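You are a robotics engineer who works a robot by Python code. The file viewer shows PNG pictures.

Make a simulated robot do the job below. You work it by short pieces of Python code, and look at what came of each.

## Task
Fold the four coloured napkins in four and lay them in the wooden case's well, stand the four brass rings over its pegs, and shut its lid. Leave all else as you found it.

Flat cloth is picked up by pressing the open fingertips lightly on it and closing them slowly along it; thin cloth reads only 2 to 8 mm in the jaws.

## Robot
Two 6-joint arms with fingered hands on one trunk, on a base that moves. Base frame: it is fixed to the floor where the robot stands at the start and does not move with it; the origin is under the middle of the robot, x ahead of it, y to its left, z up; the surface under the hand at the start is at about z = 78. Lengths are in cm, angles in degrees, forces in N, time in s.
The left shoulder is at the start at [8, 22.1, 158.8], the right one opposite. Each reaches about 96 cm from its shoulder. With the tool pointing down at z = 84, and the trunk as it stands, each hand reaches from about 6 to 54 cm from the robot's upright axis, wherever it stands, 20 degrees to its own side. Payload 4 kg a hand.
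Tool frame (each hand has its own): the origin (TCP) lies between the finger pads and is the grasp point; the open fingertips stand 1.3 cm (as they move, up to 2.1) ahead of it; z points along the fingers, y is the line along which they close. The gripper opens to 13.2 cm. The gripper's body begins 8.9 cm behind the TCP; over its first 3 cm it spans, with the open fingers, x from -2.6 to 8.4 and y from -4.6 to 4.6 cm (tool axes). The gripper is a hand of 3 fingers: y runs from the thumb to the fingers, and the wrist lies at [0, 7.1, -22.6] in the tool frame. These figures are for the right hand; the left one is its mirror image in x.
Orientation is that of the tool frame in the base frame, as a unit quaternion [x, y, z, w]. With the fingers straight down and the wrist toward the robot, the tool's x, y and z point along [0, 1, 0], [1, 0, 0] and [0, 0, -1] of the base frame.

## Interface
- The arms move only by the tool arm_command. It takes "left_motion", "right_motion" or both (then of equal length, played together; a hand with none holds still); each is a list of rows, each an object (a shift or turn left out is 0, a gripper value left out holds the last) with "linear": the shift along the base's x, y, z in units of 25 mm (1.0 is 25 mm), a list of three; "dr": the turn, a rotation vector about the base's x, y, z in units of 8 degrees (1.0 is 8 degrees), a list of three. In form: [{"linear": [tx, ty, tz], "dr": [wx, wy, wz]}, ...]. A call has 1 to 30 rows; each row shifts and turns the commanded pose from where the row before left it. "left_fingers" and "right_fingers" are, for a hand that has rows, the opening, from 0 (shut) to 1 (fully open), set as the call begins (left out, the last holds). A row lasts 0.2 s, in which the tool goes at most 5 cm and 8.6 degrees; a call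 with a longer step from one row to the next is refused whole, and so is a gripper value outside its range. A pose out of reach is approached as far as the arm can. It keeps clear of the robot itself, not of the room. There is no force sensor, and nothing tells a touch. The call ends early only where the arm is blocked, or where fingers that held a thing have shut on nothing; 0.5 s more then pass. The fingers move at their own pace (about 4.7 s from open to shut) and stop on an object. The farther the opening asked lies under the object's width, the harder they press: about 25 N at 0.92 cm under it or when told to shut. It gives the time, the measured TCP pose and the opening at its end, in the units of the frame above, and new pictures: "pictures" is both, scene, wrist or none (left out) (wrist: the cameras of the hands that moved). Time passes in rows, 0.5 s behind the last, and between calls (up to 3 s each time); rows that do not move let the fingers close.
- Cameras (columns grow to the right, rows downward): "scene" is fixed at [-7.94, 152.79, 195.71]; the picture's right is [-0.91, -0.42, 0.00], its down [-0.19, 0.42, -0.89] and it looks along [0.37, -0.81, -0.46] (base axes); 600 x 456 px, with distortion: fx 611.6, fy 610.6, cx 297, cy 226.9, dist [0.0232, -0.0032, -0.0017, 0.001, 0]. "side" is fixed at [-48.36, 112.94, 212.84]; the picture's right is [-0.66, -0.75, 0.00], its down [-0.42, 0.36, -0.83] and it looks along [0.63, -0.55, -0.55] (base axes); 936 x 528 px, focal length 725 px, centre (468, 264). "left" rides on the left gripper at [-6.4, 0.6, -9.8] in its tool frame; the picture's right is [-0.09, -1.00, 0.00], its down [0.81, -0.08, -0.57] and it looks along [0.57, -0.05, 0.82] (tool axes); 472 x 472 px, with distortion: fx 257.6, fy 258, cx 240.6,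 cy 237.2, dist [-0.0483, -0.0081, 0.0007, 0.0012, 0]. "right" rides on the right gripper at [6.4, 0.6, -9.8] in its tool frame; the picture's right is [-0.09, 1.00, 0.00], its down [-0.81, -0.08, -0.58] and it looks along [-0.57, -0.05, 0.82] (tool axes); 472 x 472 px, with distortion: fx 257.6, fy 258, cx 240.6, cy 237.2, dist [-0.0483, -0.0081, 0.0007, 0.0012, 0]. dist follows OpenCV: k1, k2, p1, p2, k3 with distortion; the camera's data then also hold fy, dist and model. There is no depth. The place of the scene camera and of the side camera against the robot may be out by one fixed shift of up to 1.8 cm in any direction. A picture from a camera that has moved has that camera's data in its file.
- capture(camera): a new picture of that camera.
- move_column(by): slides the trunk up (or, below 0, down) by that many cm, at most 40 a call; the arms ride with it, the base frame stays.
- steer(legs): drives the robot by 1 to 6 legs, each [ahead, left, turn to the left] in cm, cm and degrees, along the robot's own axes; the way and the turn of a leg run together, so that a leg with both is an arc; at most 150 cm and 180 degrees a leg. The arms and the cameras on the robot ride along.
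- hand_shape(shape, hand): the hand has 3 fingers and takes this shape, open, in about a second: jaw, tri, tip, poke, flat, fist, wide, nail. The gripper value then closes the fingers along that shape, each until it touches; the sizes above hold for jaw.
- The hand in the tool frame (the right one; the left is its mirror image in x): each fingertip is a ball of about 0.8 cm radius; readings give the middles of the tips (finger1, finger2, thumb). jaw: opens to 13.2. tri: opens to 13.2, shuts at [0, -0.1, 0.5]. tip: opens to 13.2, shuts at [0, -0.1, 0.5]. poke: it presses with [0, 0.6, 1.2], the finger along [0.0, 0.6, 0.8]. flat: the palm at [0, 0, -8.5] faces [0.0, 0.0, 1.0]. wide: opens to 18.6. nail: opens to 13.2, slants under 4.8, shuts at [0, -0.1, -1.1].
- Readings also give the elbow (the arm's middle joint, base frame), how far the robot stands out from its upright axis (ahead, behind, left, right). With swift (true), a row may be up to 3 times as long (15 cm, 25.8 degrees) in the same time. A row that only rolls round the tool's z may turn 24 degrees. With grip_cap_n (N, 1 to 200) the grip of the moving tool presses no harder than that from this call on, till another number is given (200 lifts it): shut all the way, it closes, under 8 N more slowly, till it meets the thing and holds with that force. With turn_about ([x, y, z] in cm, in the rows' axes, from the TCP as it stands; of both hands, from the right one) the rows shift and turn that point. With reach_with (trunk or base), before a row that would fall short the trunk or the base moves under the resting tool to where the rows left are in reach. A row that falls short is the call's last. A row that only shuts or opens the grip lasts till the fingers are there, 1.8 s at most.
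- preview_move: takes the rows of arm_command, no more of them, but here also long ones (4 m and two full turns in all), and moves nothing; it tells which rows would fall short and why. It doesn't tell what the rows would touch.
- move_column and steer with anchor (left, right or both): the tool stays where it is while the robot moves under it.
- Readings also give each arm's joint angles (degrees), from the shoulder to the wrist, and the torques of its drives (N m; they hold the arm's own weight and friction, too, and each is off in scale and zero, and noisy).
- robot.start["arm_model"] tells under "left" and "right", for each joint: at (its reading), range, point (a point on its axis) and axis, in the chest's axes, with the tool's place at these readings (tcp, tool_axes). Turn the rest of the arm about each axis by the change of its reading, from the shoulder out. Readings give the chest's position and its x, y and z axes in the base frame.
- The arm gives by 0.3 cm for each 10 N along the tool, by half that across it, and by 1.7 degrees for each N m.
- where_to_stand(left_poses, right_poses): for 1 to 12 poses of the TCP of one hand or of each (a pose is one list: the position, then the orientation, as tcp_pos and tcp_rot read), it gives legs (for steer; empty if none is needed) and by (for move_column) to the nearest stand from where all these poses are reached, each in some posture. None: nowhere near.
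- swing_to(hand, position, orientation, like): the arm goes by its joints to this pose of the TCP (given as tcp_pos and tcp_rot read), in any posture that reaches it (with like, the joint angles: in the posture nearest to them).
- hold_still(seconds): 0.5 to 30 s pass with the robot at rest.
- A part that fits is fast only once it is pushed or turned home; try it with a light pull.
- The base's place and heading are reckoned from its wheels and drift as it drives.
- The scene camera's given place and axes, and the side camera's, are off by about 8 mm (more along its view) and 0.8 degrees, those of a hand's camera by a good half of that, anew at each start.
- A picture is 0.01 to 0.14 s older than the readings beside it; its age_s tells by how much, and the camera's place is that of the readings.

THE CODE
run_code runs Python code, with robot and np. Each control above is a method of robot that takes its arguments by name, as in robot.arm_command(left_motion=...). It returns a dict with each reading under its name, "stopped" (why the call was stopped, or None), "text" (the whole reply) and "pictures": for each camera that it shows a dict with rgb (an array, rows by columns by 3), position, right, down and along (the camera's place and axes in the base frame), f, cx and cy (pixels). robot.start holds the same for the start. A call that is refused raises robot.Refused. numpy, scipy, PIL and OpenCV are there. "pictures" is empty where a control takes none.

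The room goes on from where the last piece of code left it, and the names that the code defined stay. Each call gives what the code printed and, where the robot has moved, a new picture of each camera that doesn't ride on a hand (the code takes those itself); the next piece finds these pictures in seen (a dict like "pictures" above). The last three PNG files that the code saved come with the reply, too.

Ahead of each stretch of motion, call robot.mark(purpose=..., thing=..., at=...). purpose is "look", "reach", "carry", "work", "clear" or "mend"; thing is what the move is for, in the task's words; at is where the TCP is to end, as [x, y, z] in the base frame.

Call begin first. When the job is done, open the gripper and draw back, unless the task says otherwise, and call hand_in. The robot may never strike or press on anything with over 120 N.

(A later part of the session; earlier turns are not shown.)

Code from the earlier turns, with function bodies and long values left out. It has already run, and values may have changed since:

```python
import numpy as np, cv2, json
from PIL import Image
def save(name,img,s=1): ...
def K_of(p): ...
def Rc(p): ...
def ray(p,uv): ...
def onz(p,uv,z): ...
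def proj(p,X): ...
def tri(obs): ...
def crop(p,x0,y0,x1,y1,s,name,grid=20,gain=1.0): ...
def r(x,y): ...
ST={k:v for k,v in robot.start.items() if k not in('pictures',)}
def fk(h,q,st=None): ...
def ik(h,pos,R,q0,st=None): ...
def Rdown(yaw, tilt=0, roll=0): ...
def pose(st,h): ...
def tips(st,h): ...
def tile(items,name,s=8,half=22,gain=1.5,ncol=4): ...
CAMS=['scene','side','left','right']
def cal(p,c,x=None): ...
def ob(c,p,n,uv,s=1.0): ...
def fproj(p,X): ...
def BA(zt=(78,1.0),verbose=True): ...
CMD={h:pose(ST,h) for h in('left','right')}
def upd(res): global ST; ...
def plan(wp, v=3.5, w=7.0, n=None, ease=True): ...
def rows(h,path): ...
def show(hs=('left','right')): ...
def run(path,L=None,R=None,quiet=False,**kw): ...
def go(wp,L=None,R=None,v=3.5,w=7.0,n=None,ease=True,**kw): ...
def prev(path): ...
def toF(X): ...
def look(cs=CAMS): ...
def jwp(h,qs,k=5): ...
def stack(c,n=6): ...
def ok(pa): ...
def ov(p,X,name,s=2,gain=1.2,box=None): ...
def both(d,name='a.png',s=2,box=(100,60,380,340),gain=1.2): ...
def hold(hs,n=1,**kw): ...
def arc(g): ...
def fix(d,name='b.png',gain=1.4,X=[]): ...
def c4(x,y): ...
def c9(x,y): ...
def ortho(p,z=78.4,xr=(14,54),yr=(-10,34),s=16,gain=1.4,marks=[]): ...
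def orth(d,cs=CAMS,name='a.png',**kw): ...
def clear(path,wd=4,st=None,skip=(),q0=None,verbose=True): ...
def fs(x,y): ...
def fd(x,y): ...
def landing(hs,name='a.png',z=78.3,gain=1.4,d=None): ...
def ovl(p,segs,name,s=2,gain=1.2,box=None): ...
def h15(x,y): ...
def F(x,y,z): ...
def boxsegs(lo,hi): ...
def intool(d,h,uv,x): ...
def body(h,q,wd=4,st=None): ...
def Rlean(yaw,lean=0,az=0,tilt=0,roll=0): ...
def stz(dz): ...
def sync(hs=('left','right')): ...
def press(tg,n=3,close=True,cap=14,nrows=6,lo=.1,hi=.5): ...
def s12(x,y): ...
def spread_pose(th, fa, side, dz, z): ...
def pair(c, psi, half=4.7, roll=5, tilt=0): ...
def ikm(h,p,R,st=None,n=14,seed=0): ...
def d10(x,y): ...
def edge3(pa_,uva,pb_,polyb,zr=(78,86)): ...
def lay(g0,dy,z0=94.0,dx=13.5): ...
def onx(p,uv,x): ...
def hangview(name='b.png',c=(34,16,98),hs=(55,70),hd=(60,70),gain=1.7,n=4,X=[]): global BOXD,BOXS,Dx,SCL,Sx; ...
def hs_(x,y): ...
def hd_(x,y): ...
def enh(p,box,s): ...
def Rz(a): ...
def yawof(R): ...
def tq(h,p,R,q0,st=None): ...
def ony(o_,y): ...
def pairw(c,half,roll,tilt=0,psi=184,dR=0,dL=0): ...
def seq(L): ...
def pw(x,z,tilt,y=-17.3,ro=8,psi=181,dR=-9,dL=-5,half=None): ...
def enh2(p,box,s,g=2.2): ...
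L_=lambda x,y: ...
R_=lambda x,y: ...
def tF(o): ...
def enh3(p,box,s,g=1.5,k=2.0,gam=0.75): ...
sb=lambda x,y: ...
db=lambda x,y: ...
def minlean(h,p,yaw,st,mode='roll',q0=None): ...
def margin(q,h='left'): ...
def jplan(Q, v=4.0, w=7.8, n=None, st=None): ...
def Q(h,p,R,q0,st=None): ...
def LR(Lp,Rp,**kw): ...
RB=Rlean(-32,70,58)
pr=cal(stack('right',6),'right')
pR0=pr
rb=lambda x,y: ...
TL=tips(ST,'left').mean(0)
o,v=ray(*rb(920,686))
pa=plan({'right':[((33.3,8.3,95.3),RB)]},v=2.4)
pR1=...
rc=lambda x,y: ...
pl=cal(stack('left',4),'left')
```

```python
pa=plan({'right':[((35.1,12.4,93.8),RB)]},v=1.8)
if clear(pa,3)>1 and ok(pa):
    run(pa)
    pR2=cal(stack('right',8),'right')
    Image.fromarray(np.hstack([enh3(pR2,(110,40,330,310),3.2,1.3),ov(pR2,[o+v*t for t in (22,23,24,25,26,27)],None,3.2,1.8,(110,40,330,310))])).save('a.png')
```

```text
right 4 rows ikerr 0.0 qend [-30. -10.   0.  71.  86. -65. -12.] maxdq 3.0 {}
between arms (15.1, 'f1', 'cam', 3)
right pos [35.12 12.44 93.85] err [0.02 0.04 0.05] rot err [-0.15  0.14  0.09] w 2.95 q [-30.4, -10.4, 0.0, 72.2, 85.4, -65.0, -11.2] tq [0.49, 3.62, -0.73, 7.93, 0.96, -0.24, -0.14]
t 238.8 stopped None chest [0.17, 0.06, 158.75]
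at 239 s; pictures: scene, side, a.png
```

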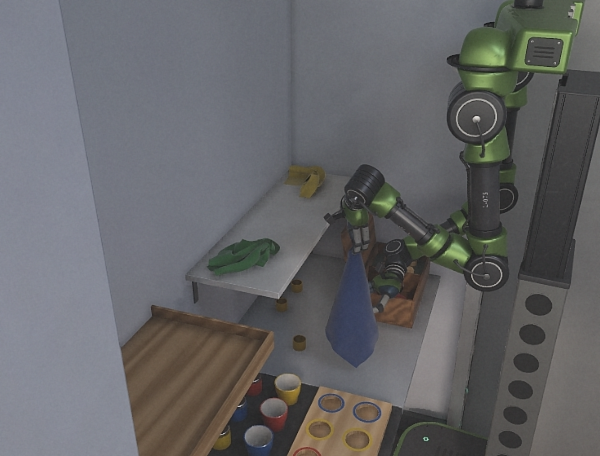

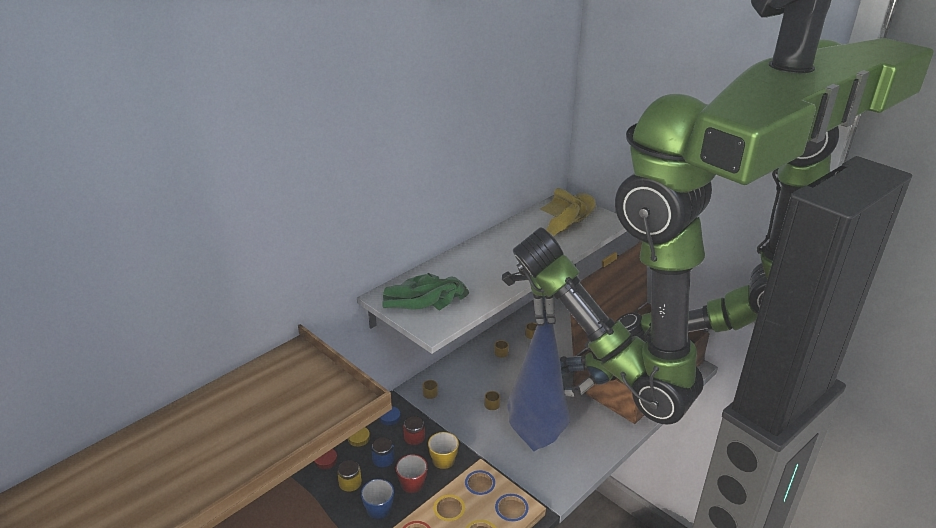

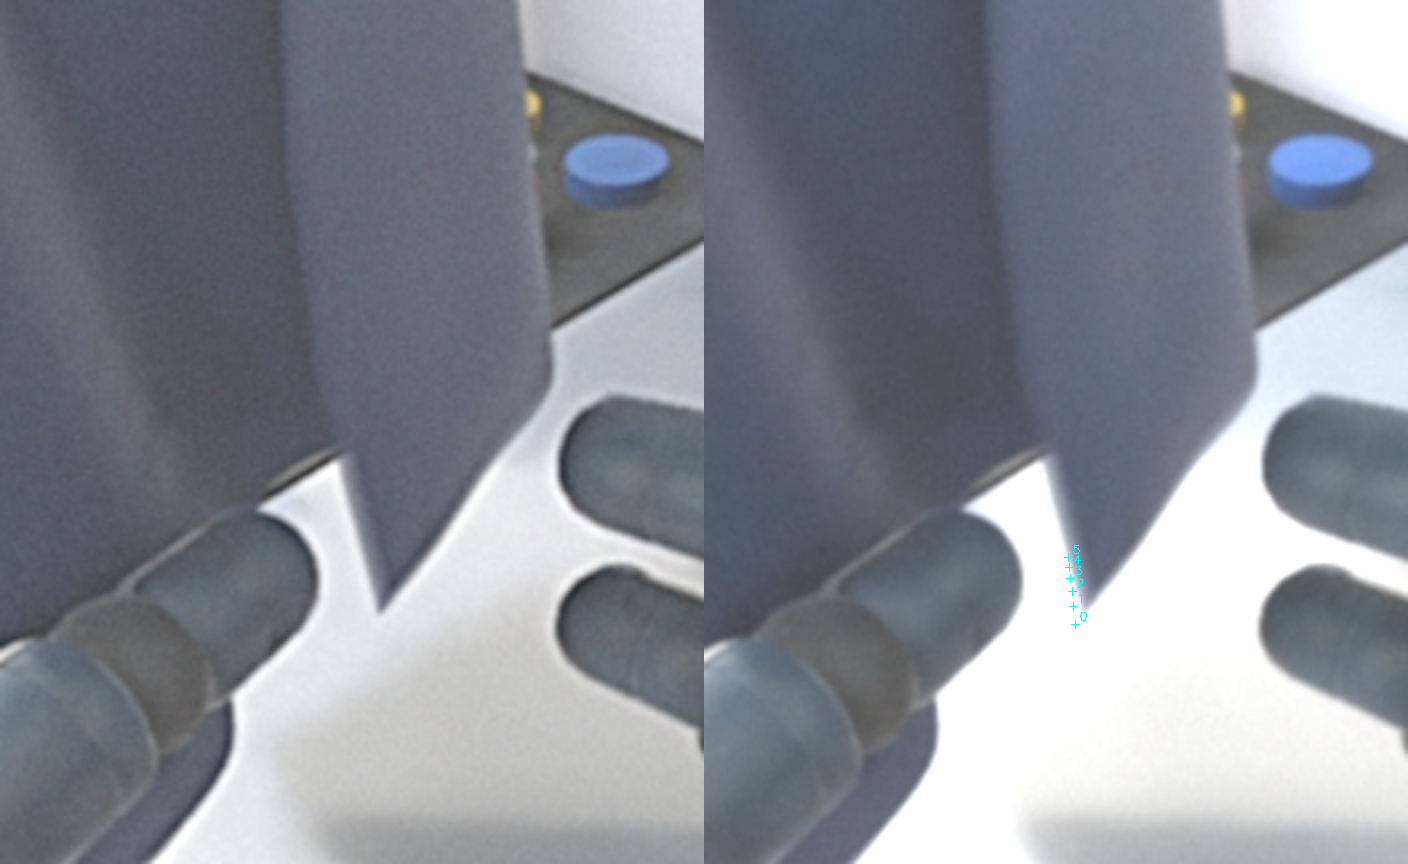

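```python
pR2=cal(stack('right',8),'right');pl=cal(stack('left',4),'left')
Image.fromarray(np.hstack([ov(pR2,[o+v*t for t in (22,23,24,25,26,27)],None,3.2,1.8,(110,40,330,310)),ov(pl,[o+v*t for t in (22,23,24,25,26,27)]+list(tips(ST,'right')),None,3.2,1.5,(160,0,380,270))])).save('a.png')
hangview('b.png',c=(35,16,95),hs=(45,55),hd=(50,55),gain=1.9,X=[o+v*t for t in (22,24,26)])
print(tips(ST,'right'))
```

```text
[[37.52 11.94 94.8 ]
 [37.15 11.28 92.58]
 [33.25 13.97 93.71]]
at 239 s; pictures: a.png, b.png
```

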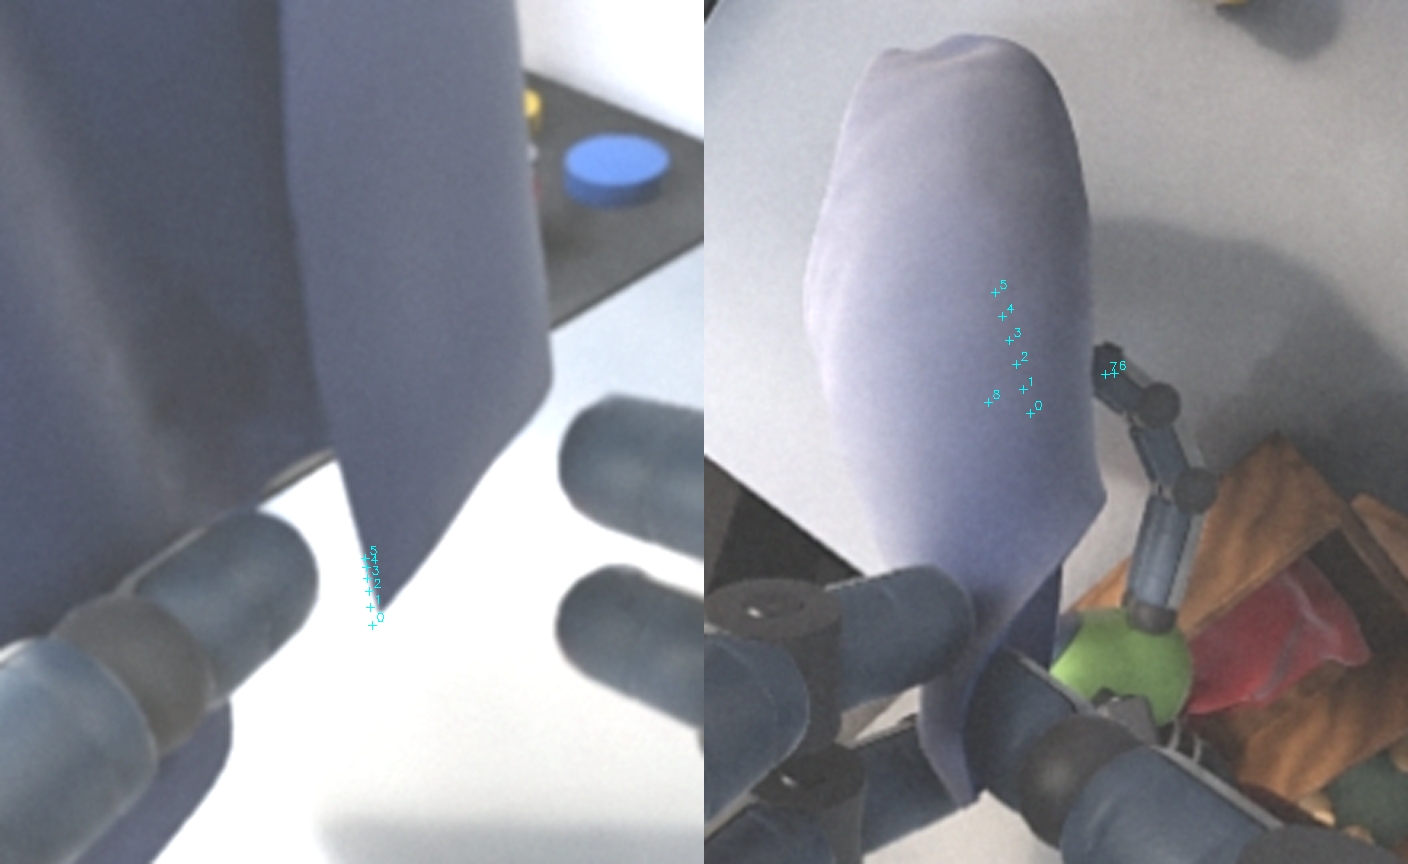

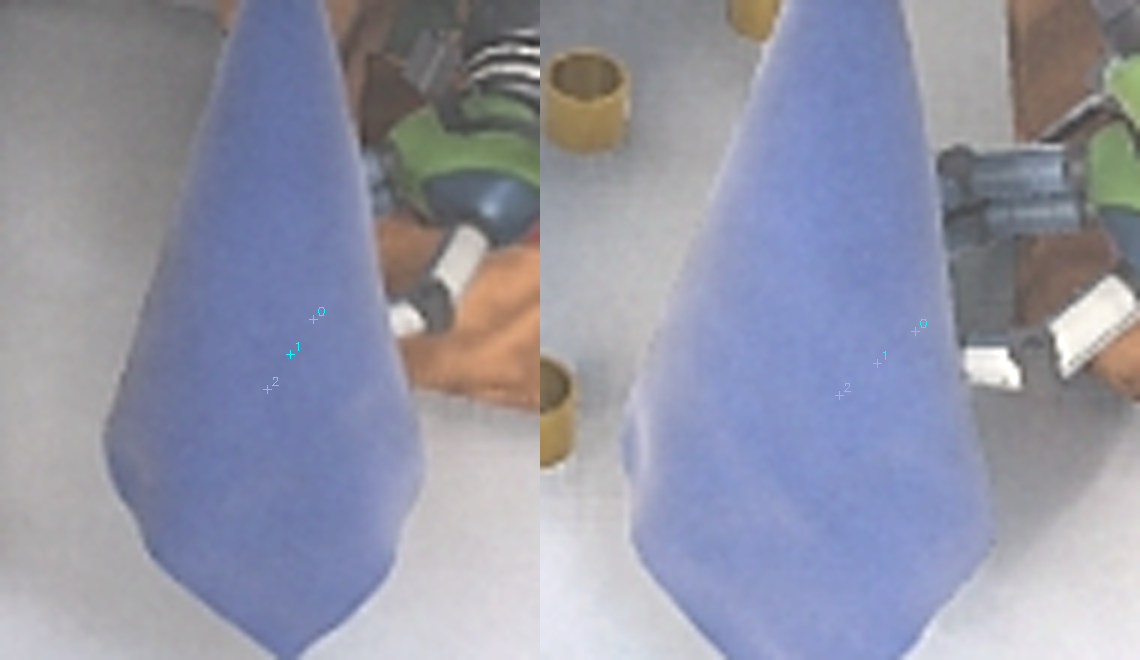

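```python
o2,v2=ray(pR2,(110+381/3.2-.5,40+612/3.2-.5));T,R=pose(ST,'right')
for t in np.arange(10.5,15.1,.5):
    X=o2+v2*t;print(t,X.round(1),np.linalg.norm(X-TL).round(1),((X-T)@R).round(1))
for z in (91,92,93): print(z,[onz(pR2,(110+x/3.2-.5,40+y/3.2-.5),z).round(1) for x,y in [(490,470),(550,395),(335,450),(260,500)]])
```

```text
10.5 [34.5 12.9 93.3] 24.1 [-0.5 -0.8  0.2]
11.0 [34.6 13.2 92.9] 24.5 [-0.8 -0.8  0.6]
11.5 [34.7 13.4 92.5] 24.8 [-1.  -0.9  1.1]
12.0 [34.8 13.7 92.1] 25.2 [-1.3 -0.9  1.5]
12.5 [34.9 14.  91.7] 25.5 [-1.6 -1.   1.9]
13.0 [35.  14.3 91.3] 25.9 [-1.9 -1.   2.3]
13.5 [35.2 14.5 90.9] 26.2 [-2.2 -1.1  2.7]
14.0 [35.3 14.8 90.5] 26.6 [-2.4 -1.1  3.1]
14.5 [35.4 15.1 90.1] 27.0 [-2.7 -1.2  3.5]
15.0 [35.5 15.4 89.7] 27.4 [-3.  -1.2  4. ]
91 [array([38.4, 16. , 91. ]), array([40.5, 16.9, 91. ]), array([36.4, 18.2, 91. ]), array([34.7, 18. , 91. ])]
92 [array([37.8, 15.1, 92. ]), array([39.8, 16. , 92. ]), array([36. , 17.2, 92. ]), array([34.4, 16.9, 92. ])]
93 [array([37.2, 14.3, 93. ]), array([39. , 15.1, 93. ]), array([35.6, 16.1, 93. ]), array([34.2, 15.9, 93. ])]
at 239 s; pictures: none, as the robot has not moved
```

```python
pa=plan({'right':[((35.7,13.8,94.3),RB),((36.9,14.6,94.3),Rz(-4)@RB)]},v=1.0)
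if clear(pa,3)>1 and ok(pa):
    run(pa)
    pR3=cal(stack('right',6),'right')
    Image.fromarray(np.hstack([enh3(pR3,(110,60,350,330),3,1.3),ov(pR3,[o2+v2*t for t in (10.5,11,11.5,12,12.5,13)],None,3,1.8,(110,60,350,330))])).save('a.png')
```

```text
right 5 rows ikerr 0.0 qend [-35.  -8.   0.  71.  89. -58. -10.] maxdq 3.0 {}
between arms (13.1, 'th', 'cam', 4)
right pos [36.92 14.71 94.34] err [0.02 0.11 0.04] rot err [-0.28  0.16  0.17] w 2.95 q [-34.9, -8.4, 0.0, 71.4, 88.3, -57.6, -9.3] tq [0.69, 4.37, -0.45, 7.47, 0.94, -0.2, -0.2]
t 240.7 stopped None chest [0.15, 0.05, 158.75]
at 241 s; pictures: scene, side, a.png
```

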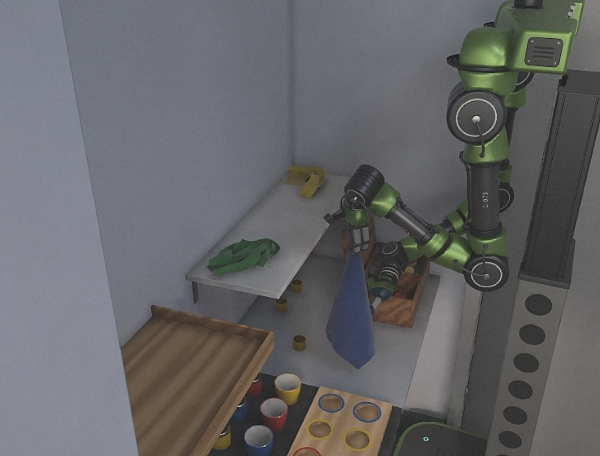

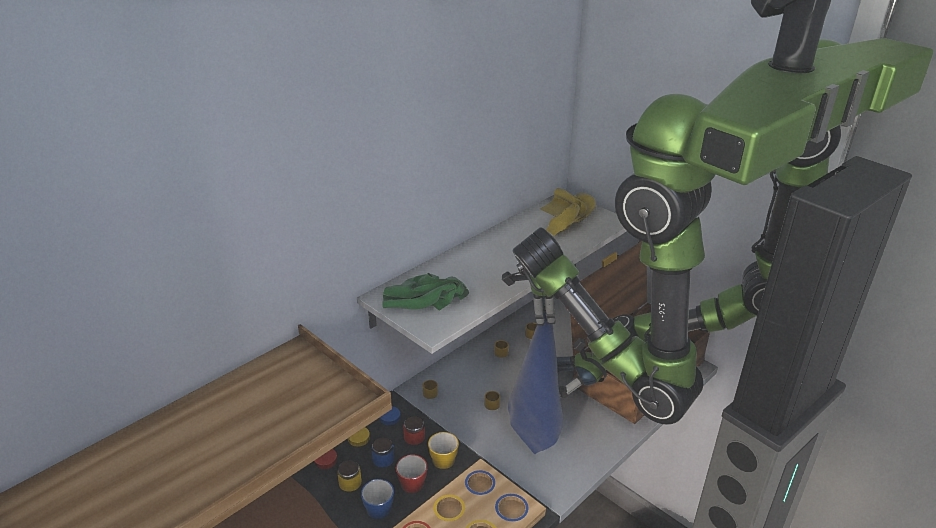

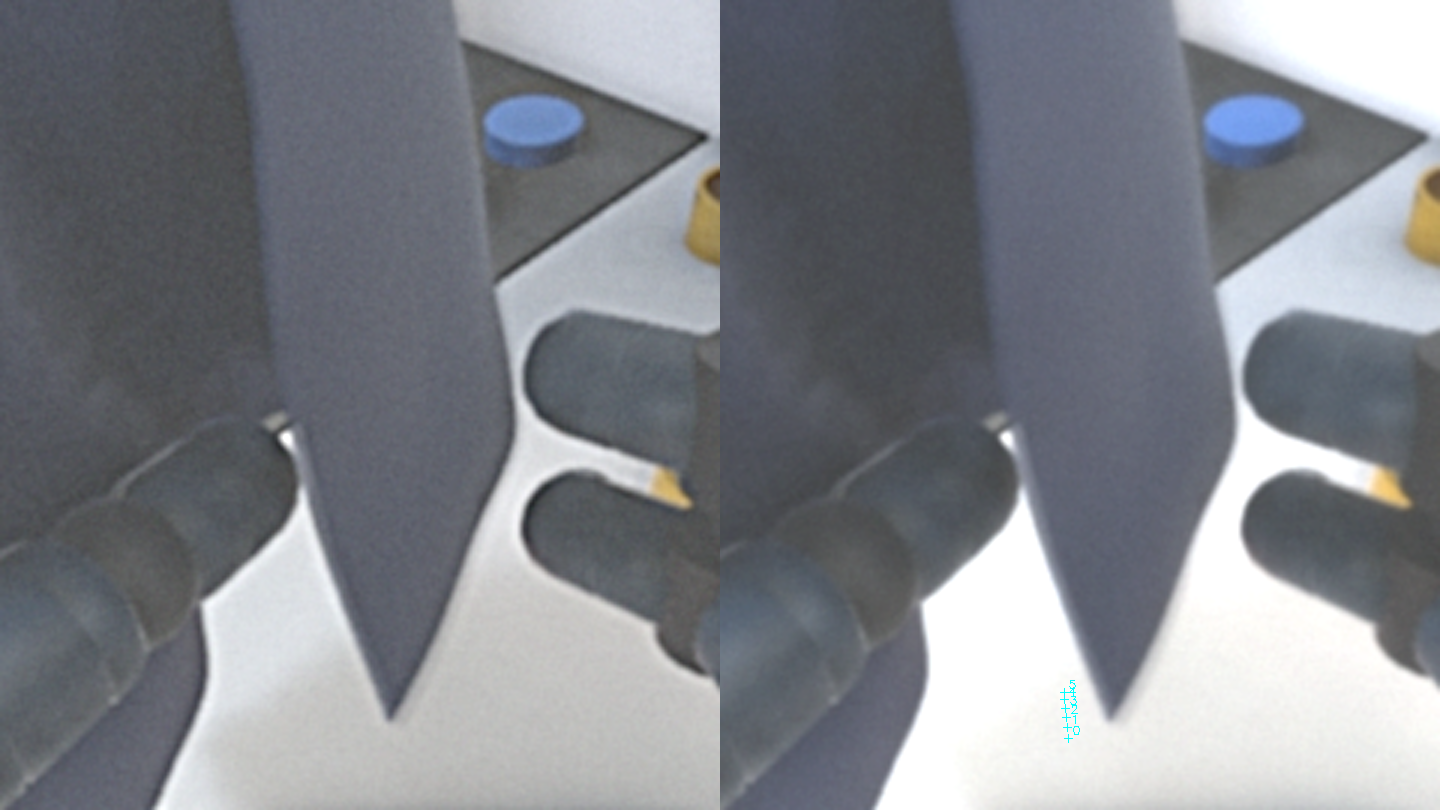

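```python
def onsphere(p,uv,C,r_):
    o,v=ray(p,uv);ts=np.linspace(4,30,2601);X=o+np.outer(ts,v);dd=np.linalg.norm(X-C,axis=1);i0=dd.argmin();i=i0+np.abs(dd[i0:]-r_).argmin();return X[i]
T,R=pose(ST,'right')
for r_ in (24.3,24.7,25.1):
    X=onsphere(pR3,(110+391/3-.5,60+722/3-.5),TL,r_);print(r_,X.round(1),((X-T)@R).round(1))
```

```text
24.3 [35.  12.8 93.2] [-2.  -0.4 -2.1]
24.7 [35.1 12.9 92.8] [-2.4 -0.5 -1.8]
25.1 [35.1 13.1 92.3] [-2.7 -0.5 -1.5]
at 241 s; pictures: none, as the robot has not moved
```

```python
p,R=CMD['right']
pa=plan({'right':[(p+[-.35,-.4,.55],R)]},n=1);pa['right']*=6
run(pa,R=0,grip_cap_n=14);print(ST['right_fingertips'])
pR4=cal(stack('right',4),'right')
Image.fromarray(enh3(pR4,(110,60,380,340),3,1.3)).save('a.png')
print(np.linalg.norm(tips(ST,'right').mean(0)-TL),np.linalg.norm(CMD['right'][0]-CMD['left'][0]))
```

```text
right pos [36.55 14.29 94.97] err [0.   0.09 0.12] rot err [-0.17  0.14  0.27] w 0.0 q [-34.6, -9.8, 0.0, 73.9, 87.5, -57.9, -8.0] tq [0.99, 3.7, -0.47, 7.71, 0.81, -0.26, -0.2]
t 242.7 stopped None chest [0.15, 0.05, 158.75]
[[1.18, 0.72, 0.6], [-1.25, 0.66, 0.7], [0.01, -0.63, 0.58]]
22.64158502386537 22.963340349348137
at 243 s; pictures: scene, side, a.png
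```

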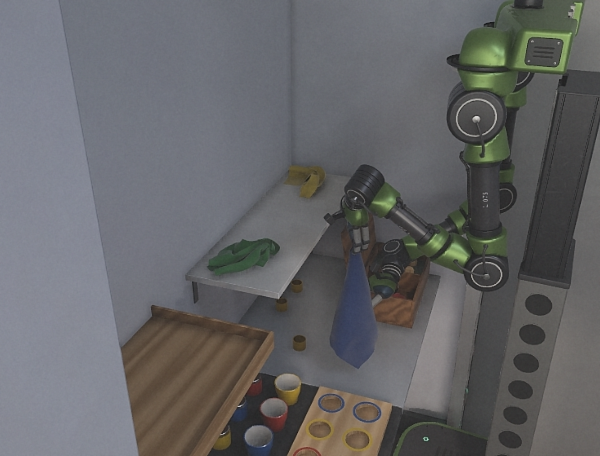

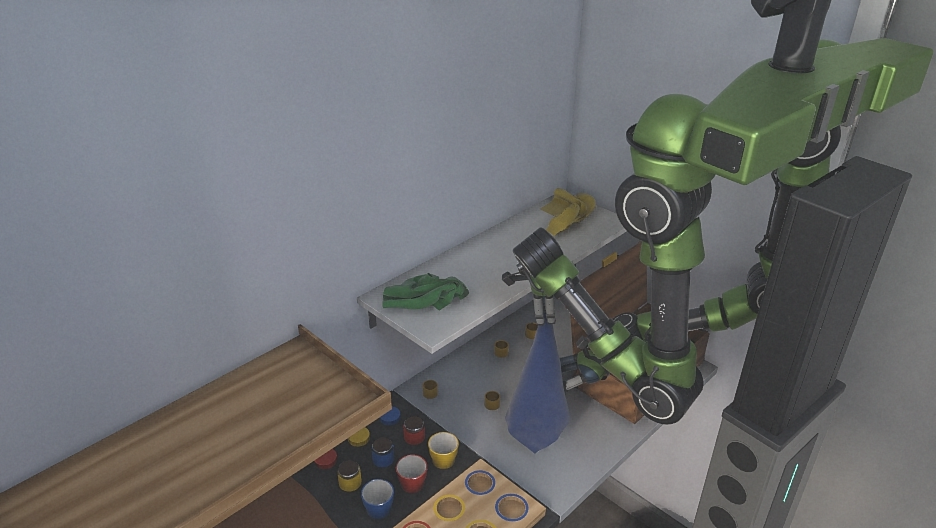

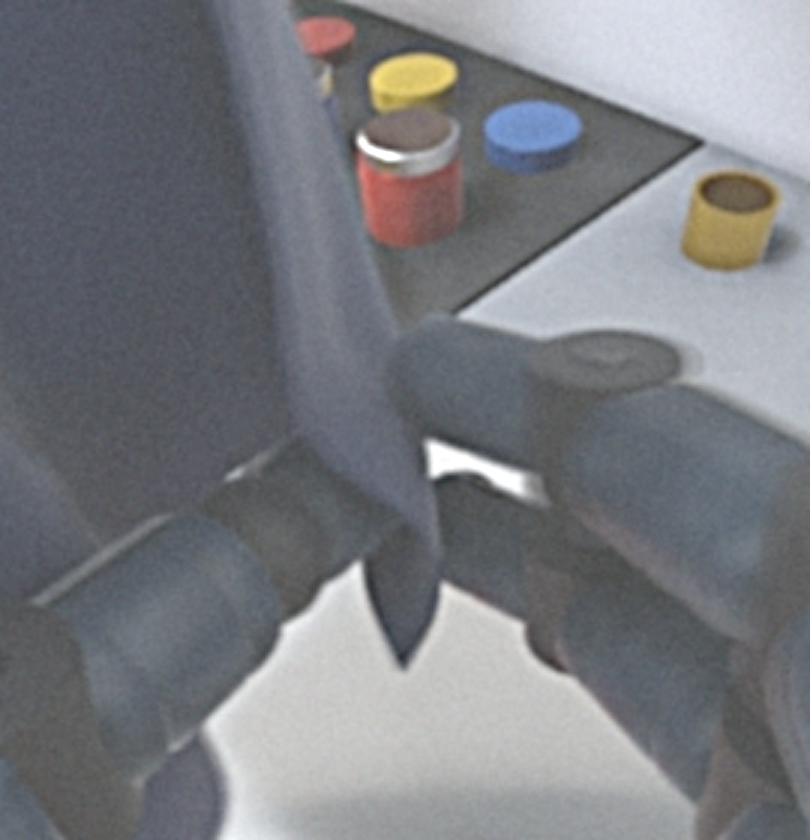

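```python
Lp=[((31.8,13,116.3),Rlean(120,6,-110)),((28.2,8.3,114),Rlean(106,2,-90)),((24.7,5.8,110.7),Rlean(92,5,10)),((21.9,4.4,107.6),Rlean(80,10,20))]
Rp=[((41.5,12,97.5),Rlean(-15,64,48)),((44.3,9.5,100.3),Rlean(20,55,50)),((44.5,7.5,103.6),Rlean(60,45,58)),((43.9,5.9,107.3),Rlean(94,38,64))]
pa=LR(Lp,Rp,v=2.2,w=6.5)
print([round(float(np.linalg.norm(a[0]-b[0])),1) for a,b in zip(pa['left'],pa['right'])])
c_=clear(pa,0)
if c_>1.4 and ok(pa):
    robot.mark(purpose='work',thing='blue napkin',at=[43.9,5.9,107.3])
    run(pa)
    d=look();hangview('b.png',c=(33,6,96),hs=(60,70),hd=(65,70),n=2)
    Image.fromarray(np.hstack([ov(d['left'],[],None,1.5,1.4),ov(d['right'],[],None,1.5,1.4)])).save('a.png')
```

```text
[22.7, 22.3, 21.8, 21.5, 21.3, 21.1, 21.0, 21.1, 21.1, 21.2, 21.2, 21.1, 21.0, 21.0, 21.0, 21.0, 21.0, 21.1, 21.2, 21.3, 21.4, 21.6, 21.8, 22.0, 22.1]
left 25 rows ikerr 0.0 qend [-46. -33.   0. 138.  24. -78. 124.] maxdq 3.0 {}
right 25 rows ikerr 0.0 qend [-37.  -2.   0. 111. -16. -98. -55.] maxdq 8.0 {'lid_hi': (2.7, 'flange', 15), 'shelf': (2.9, 'f2', 18)}
between arms (4.9, 'cam', 'wrist', 17)
left pos [ 21.82   4.43 107.72] err [-0.08  0.03  0.12] rot err [0.02 0.11 0.11] w 0.0 q [-47.2, -33.4, 0.0, 138.5, 23.2, -77.5, 124.8] tq [0.88, -2.68, 0.72, 8.34, 0.21, 0.52, 0.18]
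right pos [ 43.97   6.01 107.38] err [0.07 0.11 0.08] rot err [-0.14 -0.1  -0.17] w 0.0 q [-36.9, -2.2, 0.0, 111.7, -16.1, -98.6, -54.5] tq [1.0, 6.38, -0.51, 8.83, -0.07, 0.28, 0.13]
t 250.4 stopped None chest [0.13, 0.08, 158.75]
pic set 61
at 251 s; pictures: scene, side, b.png, a.png
```

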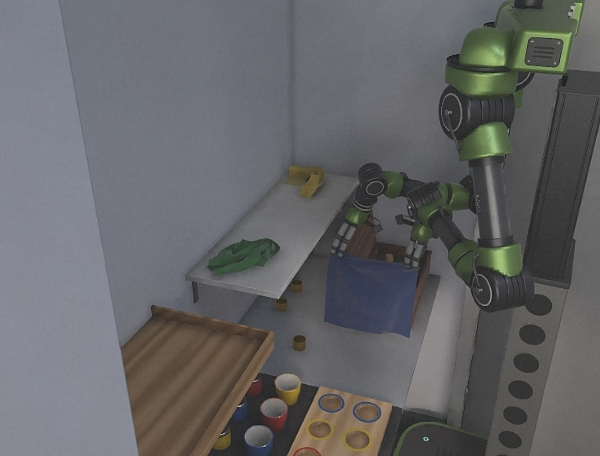

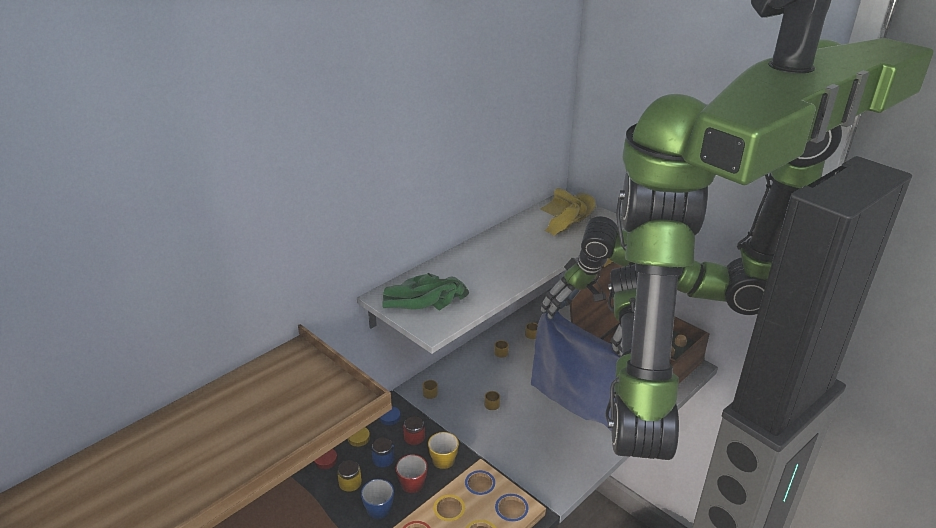

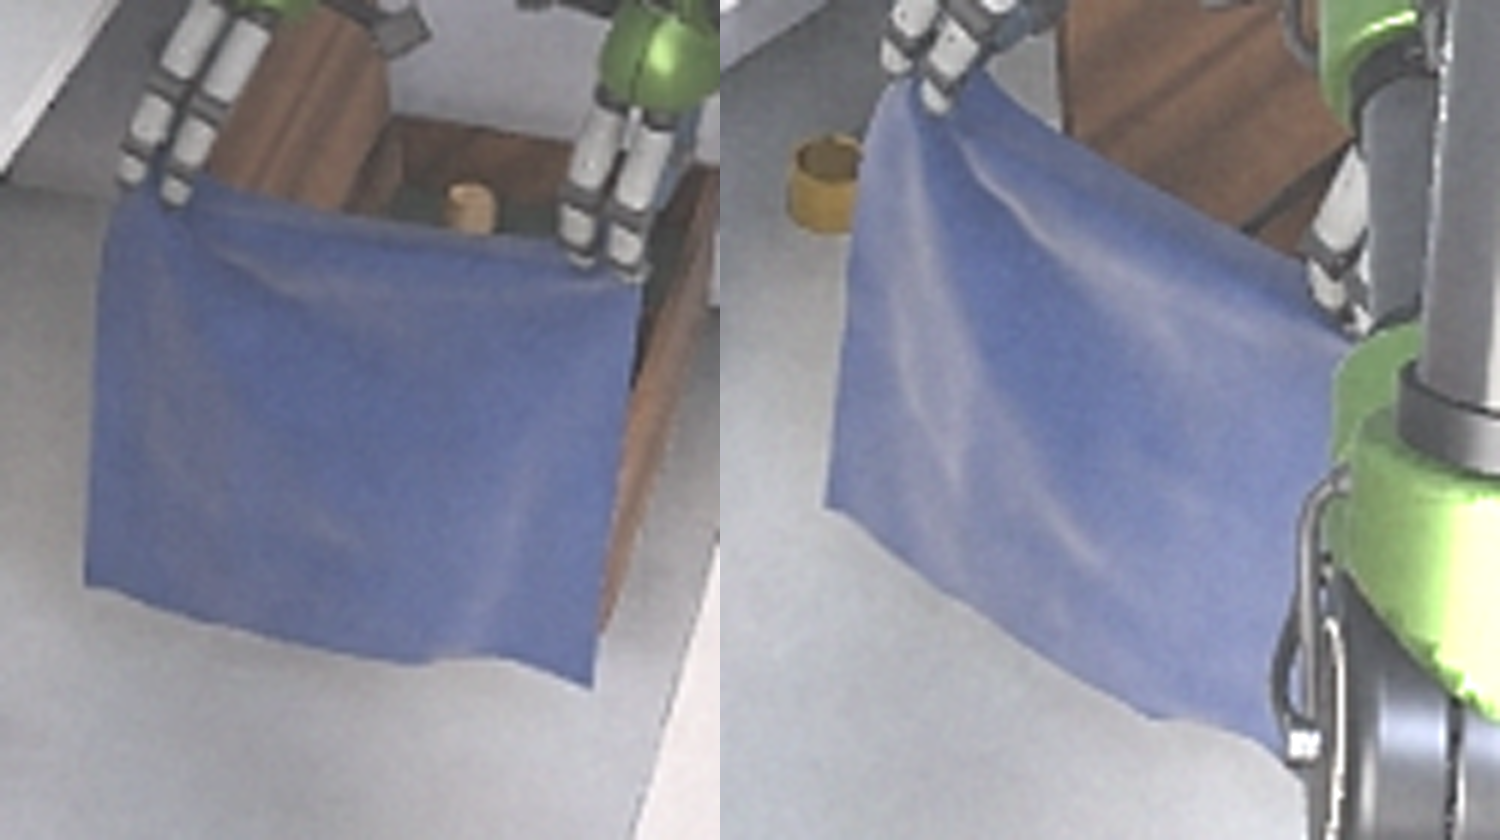

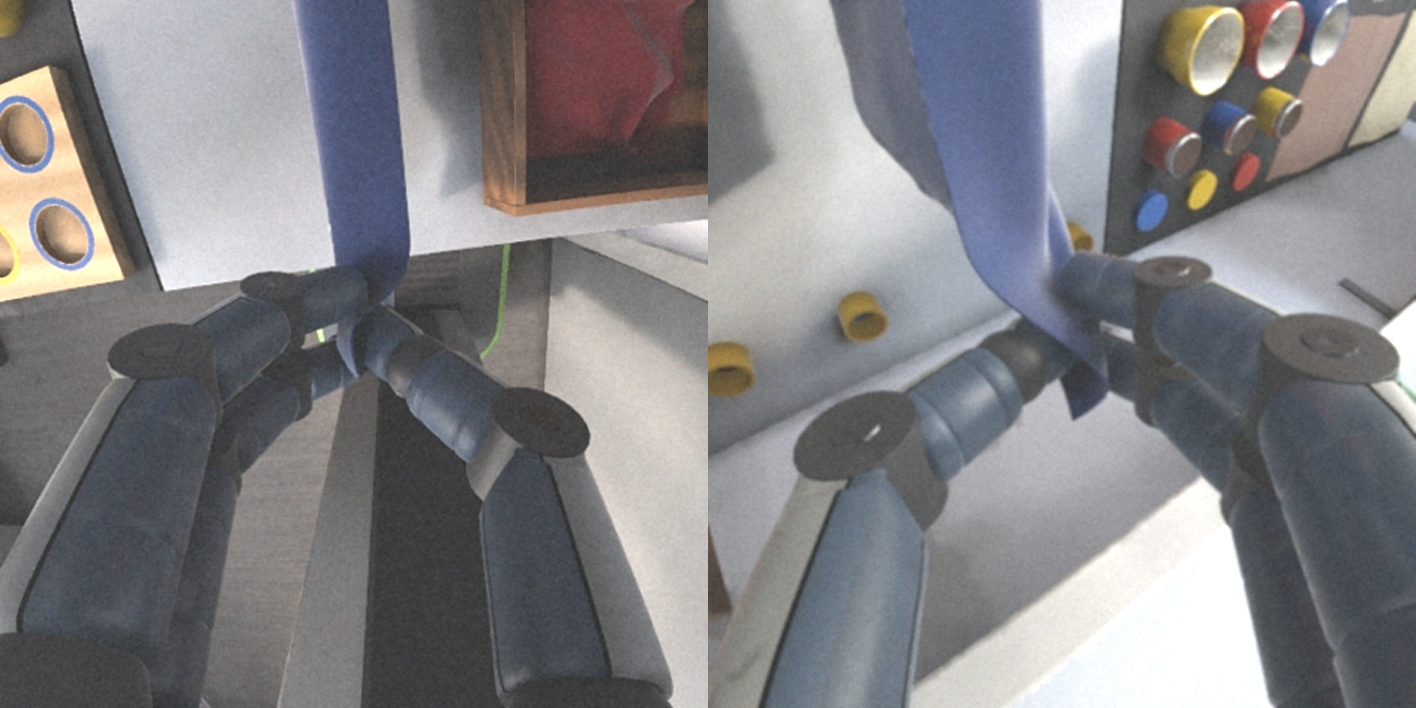

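```python
d=look();hangview('b.png',c=(33,6,96),hs=(60,70),hd=(65,70),n=4)
print('c2',tri([hs_(85,584),hd_(826,505)]))
print('mid',tri([hs_(420,663),hd_(1150,718)]))
for y in (3,4,5,6): print(y,ony(hs_(592,688),y))
print(tips(ST,'left').mean(0),tips(ST,'right').mean(0))
```

```text
pic set 62
c2 (array([46.88,  7.28, 82.72]), [0.08, 0.08])
mid (array([29.28,  5.98, 82.4 ]), [0.01, 0.01])
3 [21.2  3.  81.3]
4 [20.9  4.  82.1]
5 [20.7  5.  82.9]
6 [20.5  6.  83.6]
[ 21.86   4.54 107.22] [ 44.05   6.47 107.08]
at 252 s; pictures: b.png
```

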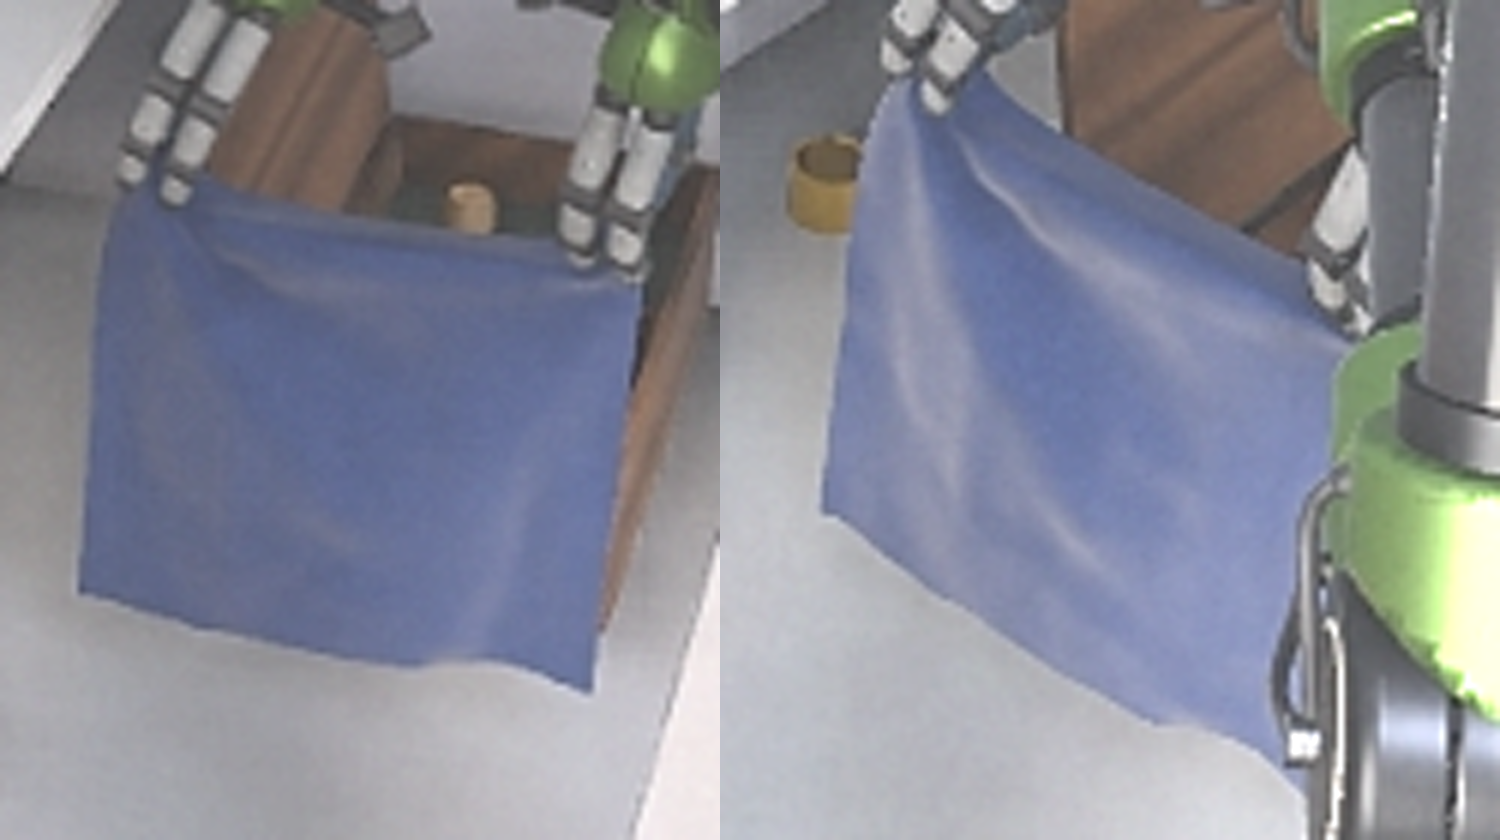

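```python
Lp=[((21.8,3.1,104.3),Rlean(80,10,20)),((21.6,10.3,97.2),Rlean(76,12,30)),((21.4,17.9,89.8),Rlean(72,14,40))]
Rp=[((43.9,4.6,104.2),Rlean(94,36,64)),((43.7,11.8,97.1),Rlean(94,30,62)),((43.5,19.4,89.7),Rlean(94,24,58))]
pa=LR(Lp,Rp,v=1.6,w=6.5)
c_=clear(pa,0)
if c_>1.2 and ok(pa):
    robot.mark(purpose='work',thing='blue napkin',at=[43.5,19.4,89.7])
    run(pa)
    d=look();hangview('b.png',c=(33,12,84),hs=(60,60),hd=(65,60))
    orth(d,CAMS,'a.png',xr=(15,52),yr=(-3,27),s=16)
```

```text
left 18 rows ikerr 0.0 qend [ -5. -38.   0. 111.  30. -75.  66.] maxdq 5.0 {}
right 18 rows ikerr 0.0 qend [-53.  24.   0.  50. -23. -82. -31.] maxdq 6.0 {'shelf': (3.8, 'f2', 0), 'lid_hi': (1.6, 'tb', 2)}
between arms (5.1, 'flange', 'fore2', 1)
left pos [21.38 17.83 89.91] err [-0.02 -0.07  0.11] rot err [ 0.09 -0.04  0.28] w 0.0 q [-6.6, -38.5, 0.0, 111.3, 30.1, -74.1, 67.4] tq [0.57, -4.02, 0.74, 7.55, 0.17, 0.14, 0.22]
right pos [43.49 19.53 89.81] err [-0.01  0.13  0.11] rot err [-0.13 -0.2  -0.07] w 0.0 q [-53.7, 23.2, 0.0, 50.9, -23.3, -83.0, -30.7] tq [0.82, 11.07, -0.55, 8.19, -0.22, -0.01, 0.02]
t 256.5 stopped None chest [0.13, 0.16, 158.75]
pic set 63
at 256 s; pictures: scene, side, b.png, a.png
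```

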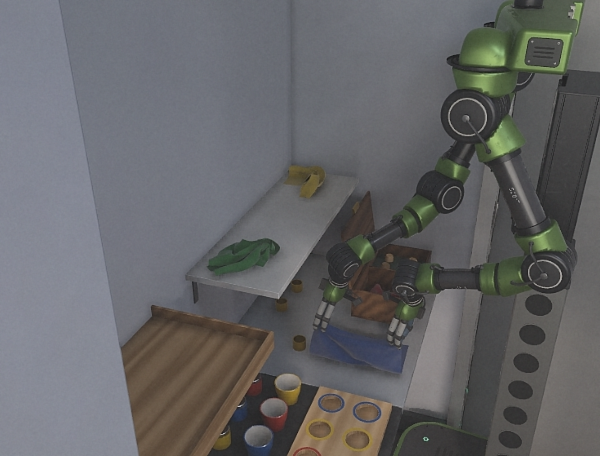

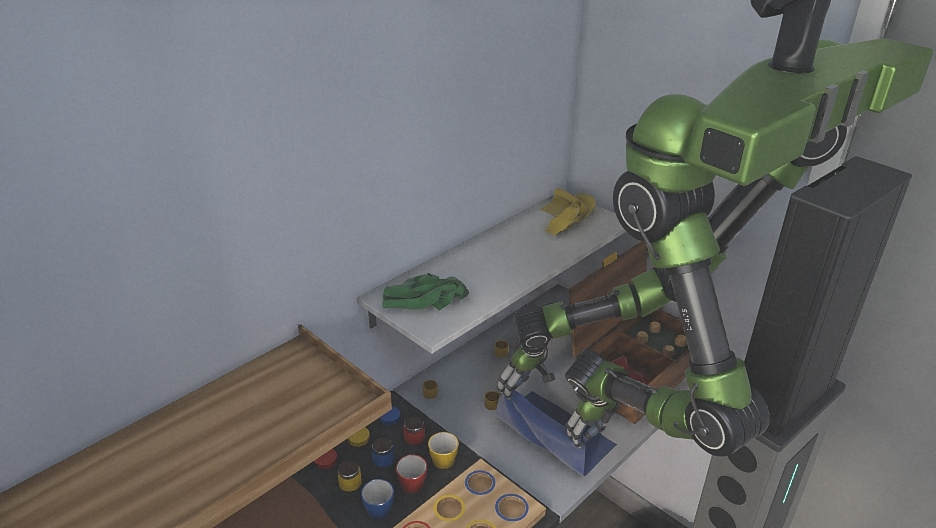

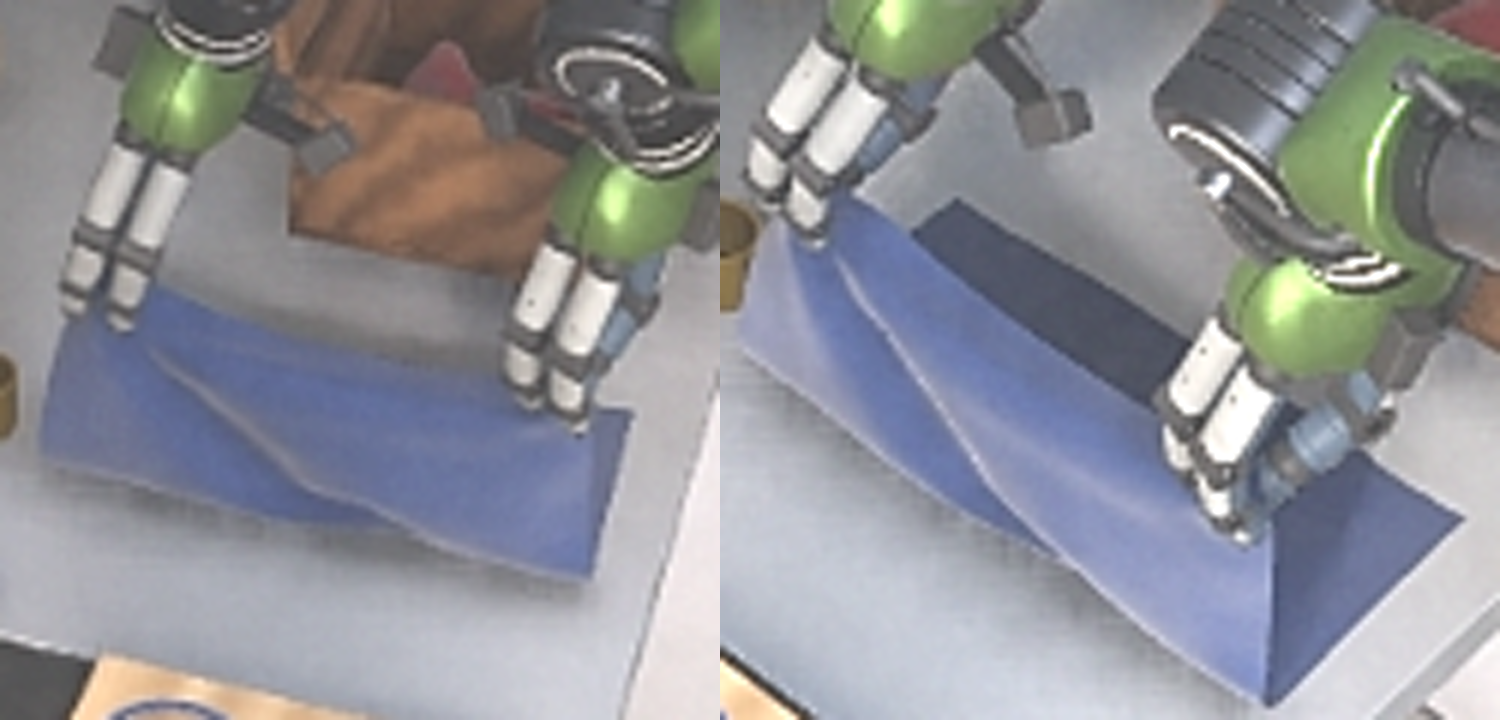

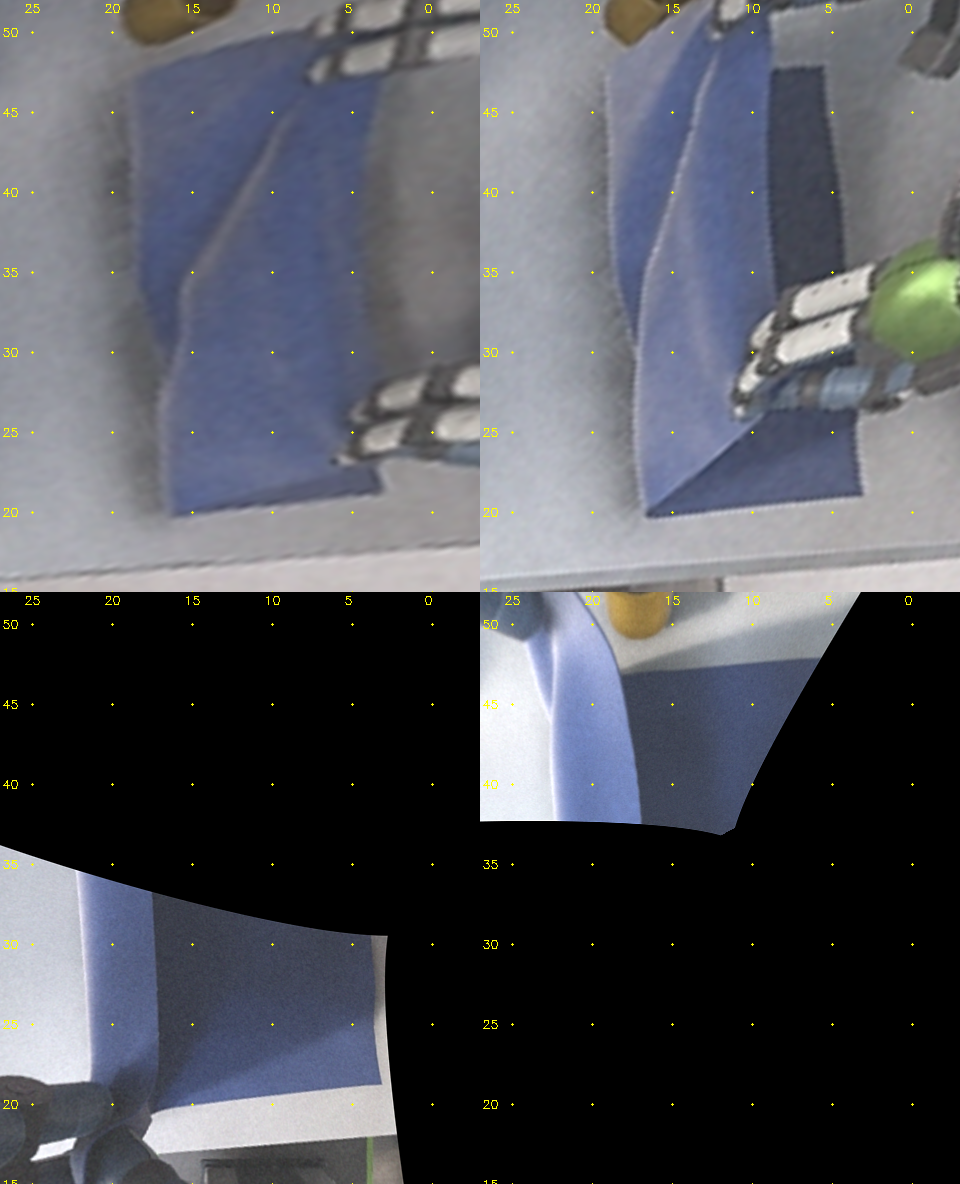

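```python
Lp=[((22.2,12.4,86.2),Rlean(68,17,55)),((22.9,6.2,80.6),Rlean(65,20,65))]
Rp=[((44.4,14.1,86.2),Rlean(94,25,58)),((45.1,8.4,80.6),Rlean(94,26,56))]
pa=LR(Lp,Rp,v=1.5,w=6.5)
c_=clear(pa,0)
if c_>1.2 and ok(pa):
    robot.mark(purpose='work',thing='blue napkin',at=[45.1,8.4,80.6])
    run(pa)
    d=look();hangview('b.png',c=(33,12,82),hs=(60,55),hd=(65,55))
    orth(d,CAMS,'c.png',xr=(15,52),yr=(-3,27),s=16)
```

```text
left 13 rows ikerr 0.0 qend [-49. -17.   0.  83.  21. -59. 104.] maxdq 6.0 {}
right 13 rows ikerr 0.0 qend [-43.  18.   0.  42. -27. -64. -32.] maxdq 2.0 {'lid_lo': (3.4, 'flange', 12)}
between arms (2.0, 'wrist', 'fore2', 12)
left pos [22.91  6.14 80.69] err [ 0.01 -0.06  0.09] rot err [-0.09 -0.09  0.35] w 0.0 q [-49.8, -17.2, 0.0, 83.1, 21.2, -58.7, 105.2] tq [0.47, 1.96, 0.77, 6.96, 0.06, 0.12, 0.22]
right pos [45.14  8.49 80.7 ] err [0.04 0.09 0.1 ] rot err [-0.13  0.12  0.12] w 0.0 q [-43.3, 17.0, 0.0, 42.8, -27.3, -64.4, -32.2] tq [1.37, 9.93, -0.57, 6.74, -0.38, 0.15, 0.14]
t 259.5 stopped None chest [0.22, 0.07, 158.75]
pic set 64
at 259 s; pictures: scene, side, b.png, c.png
```

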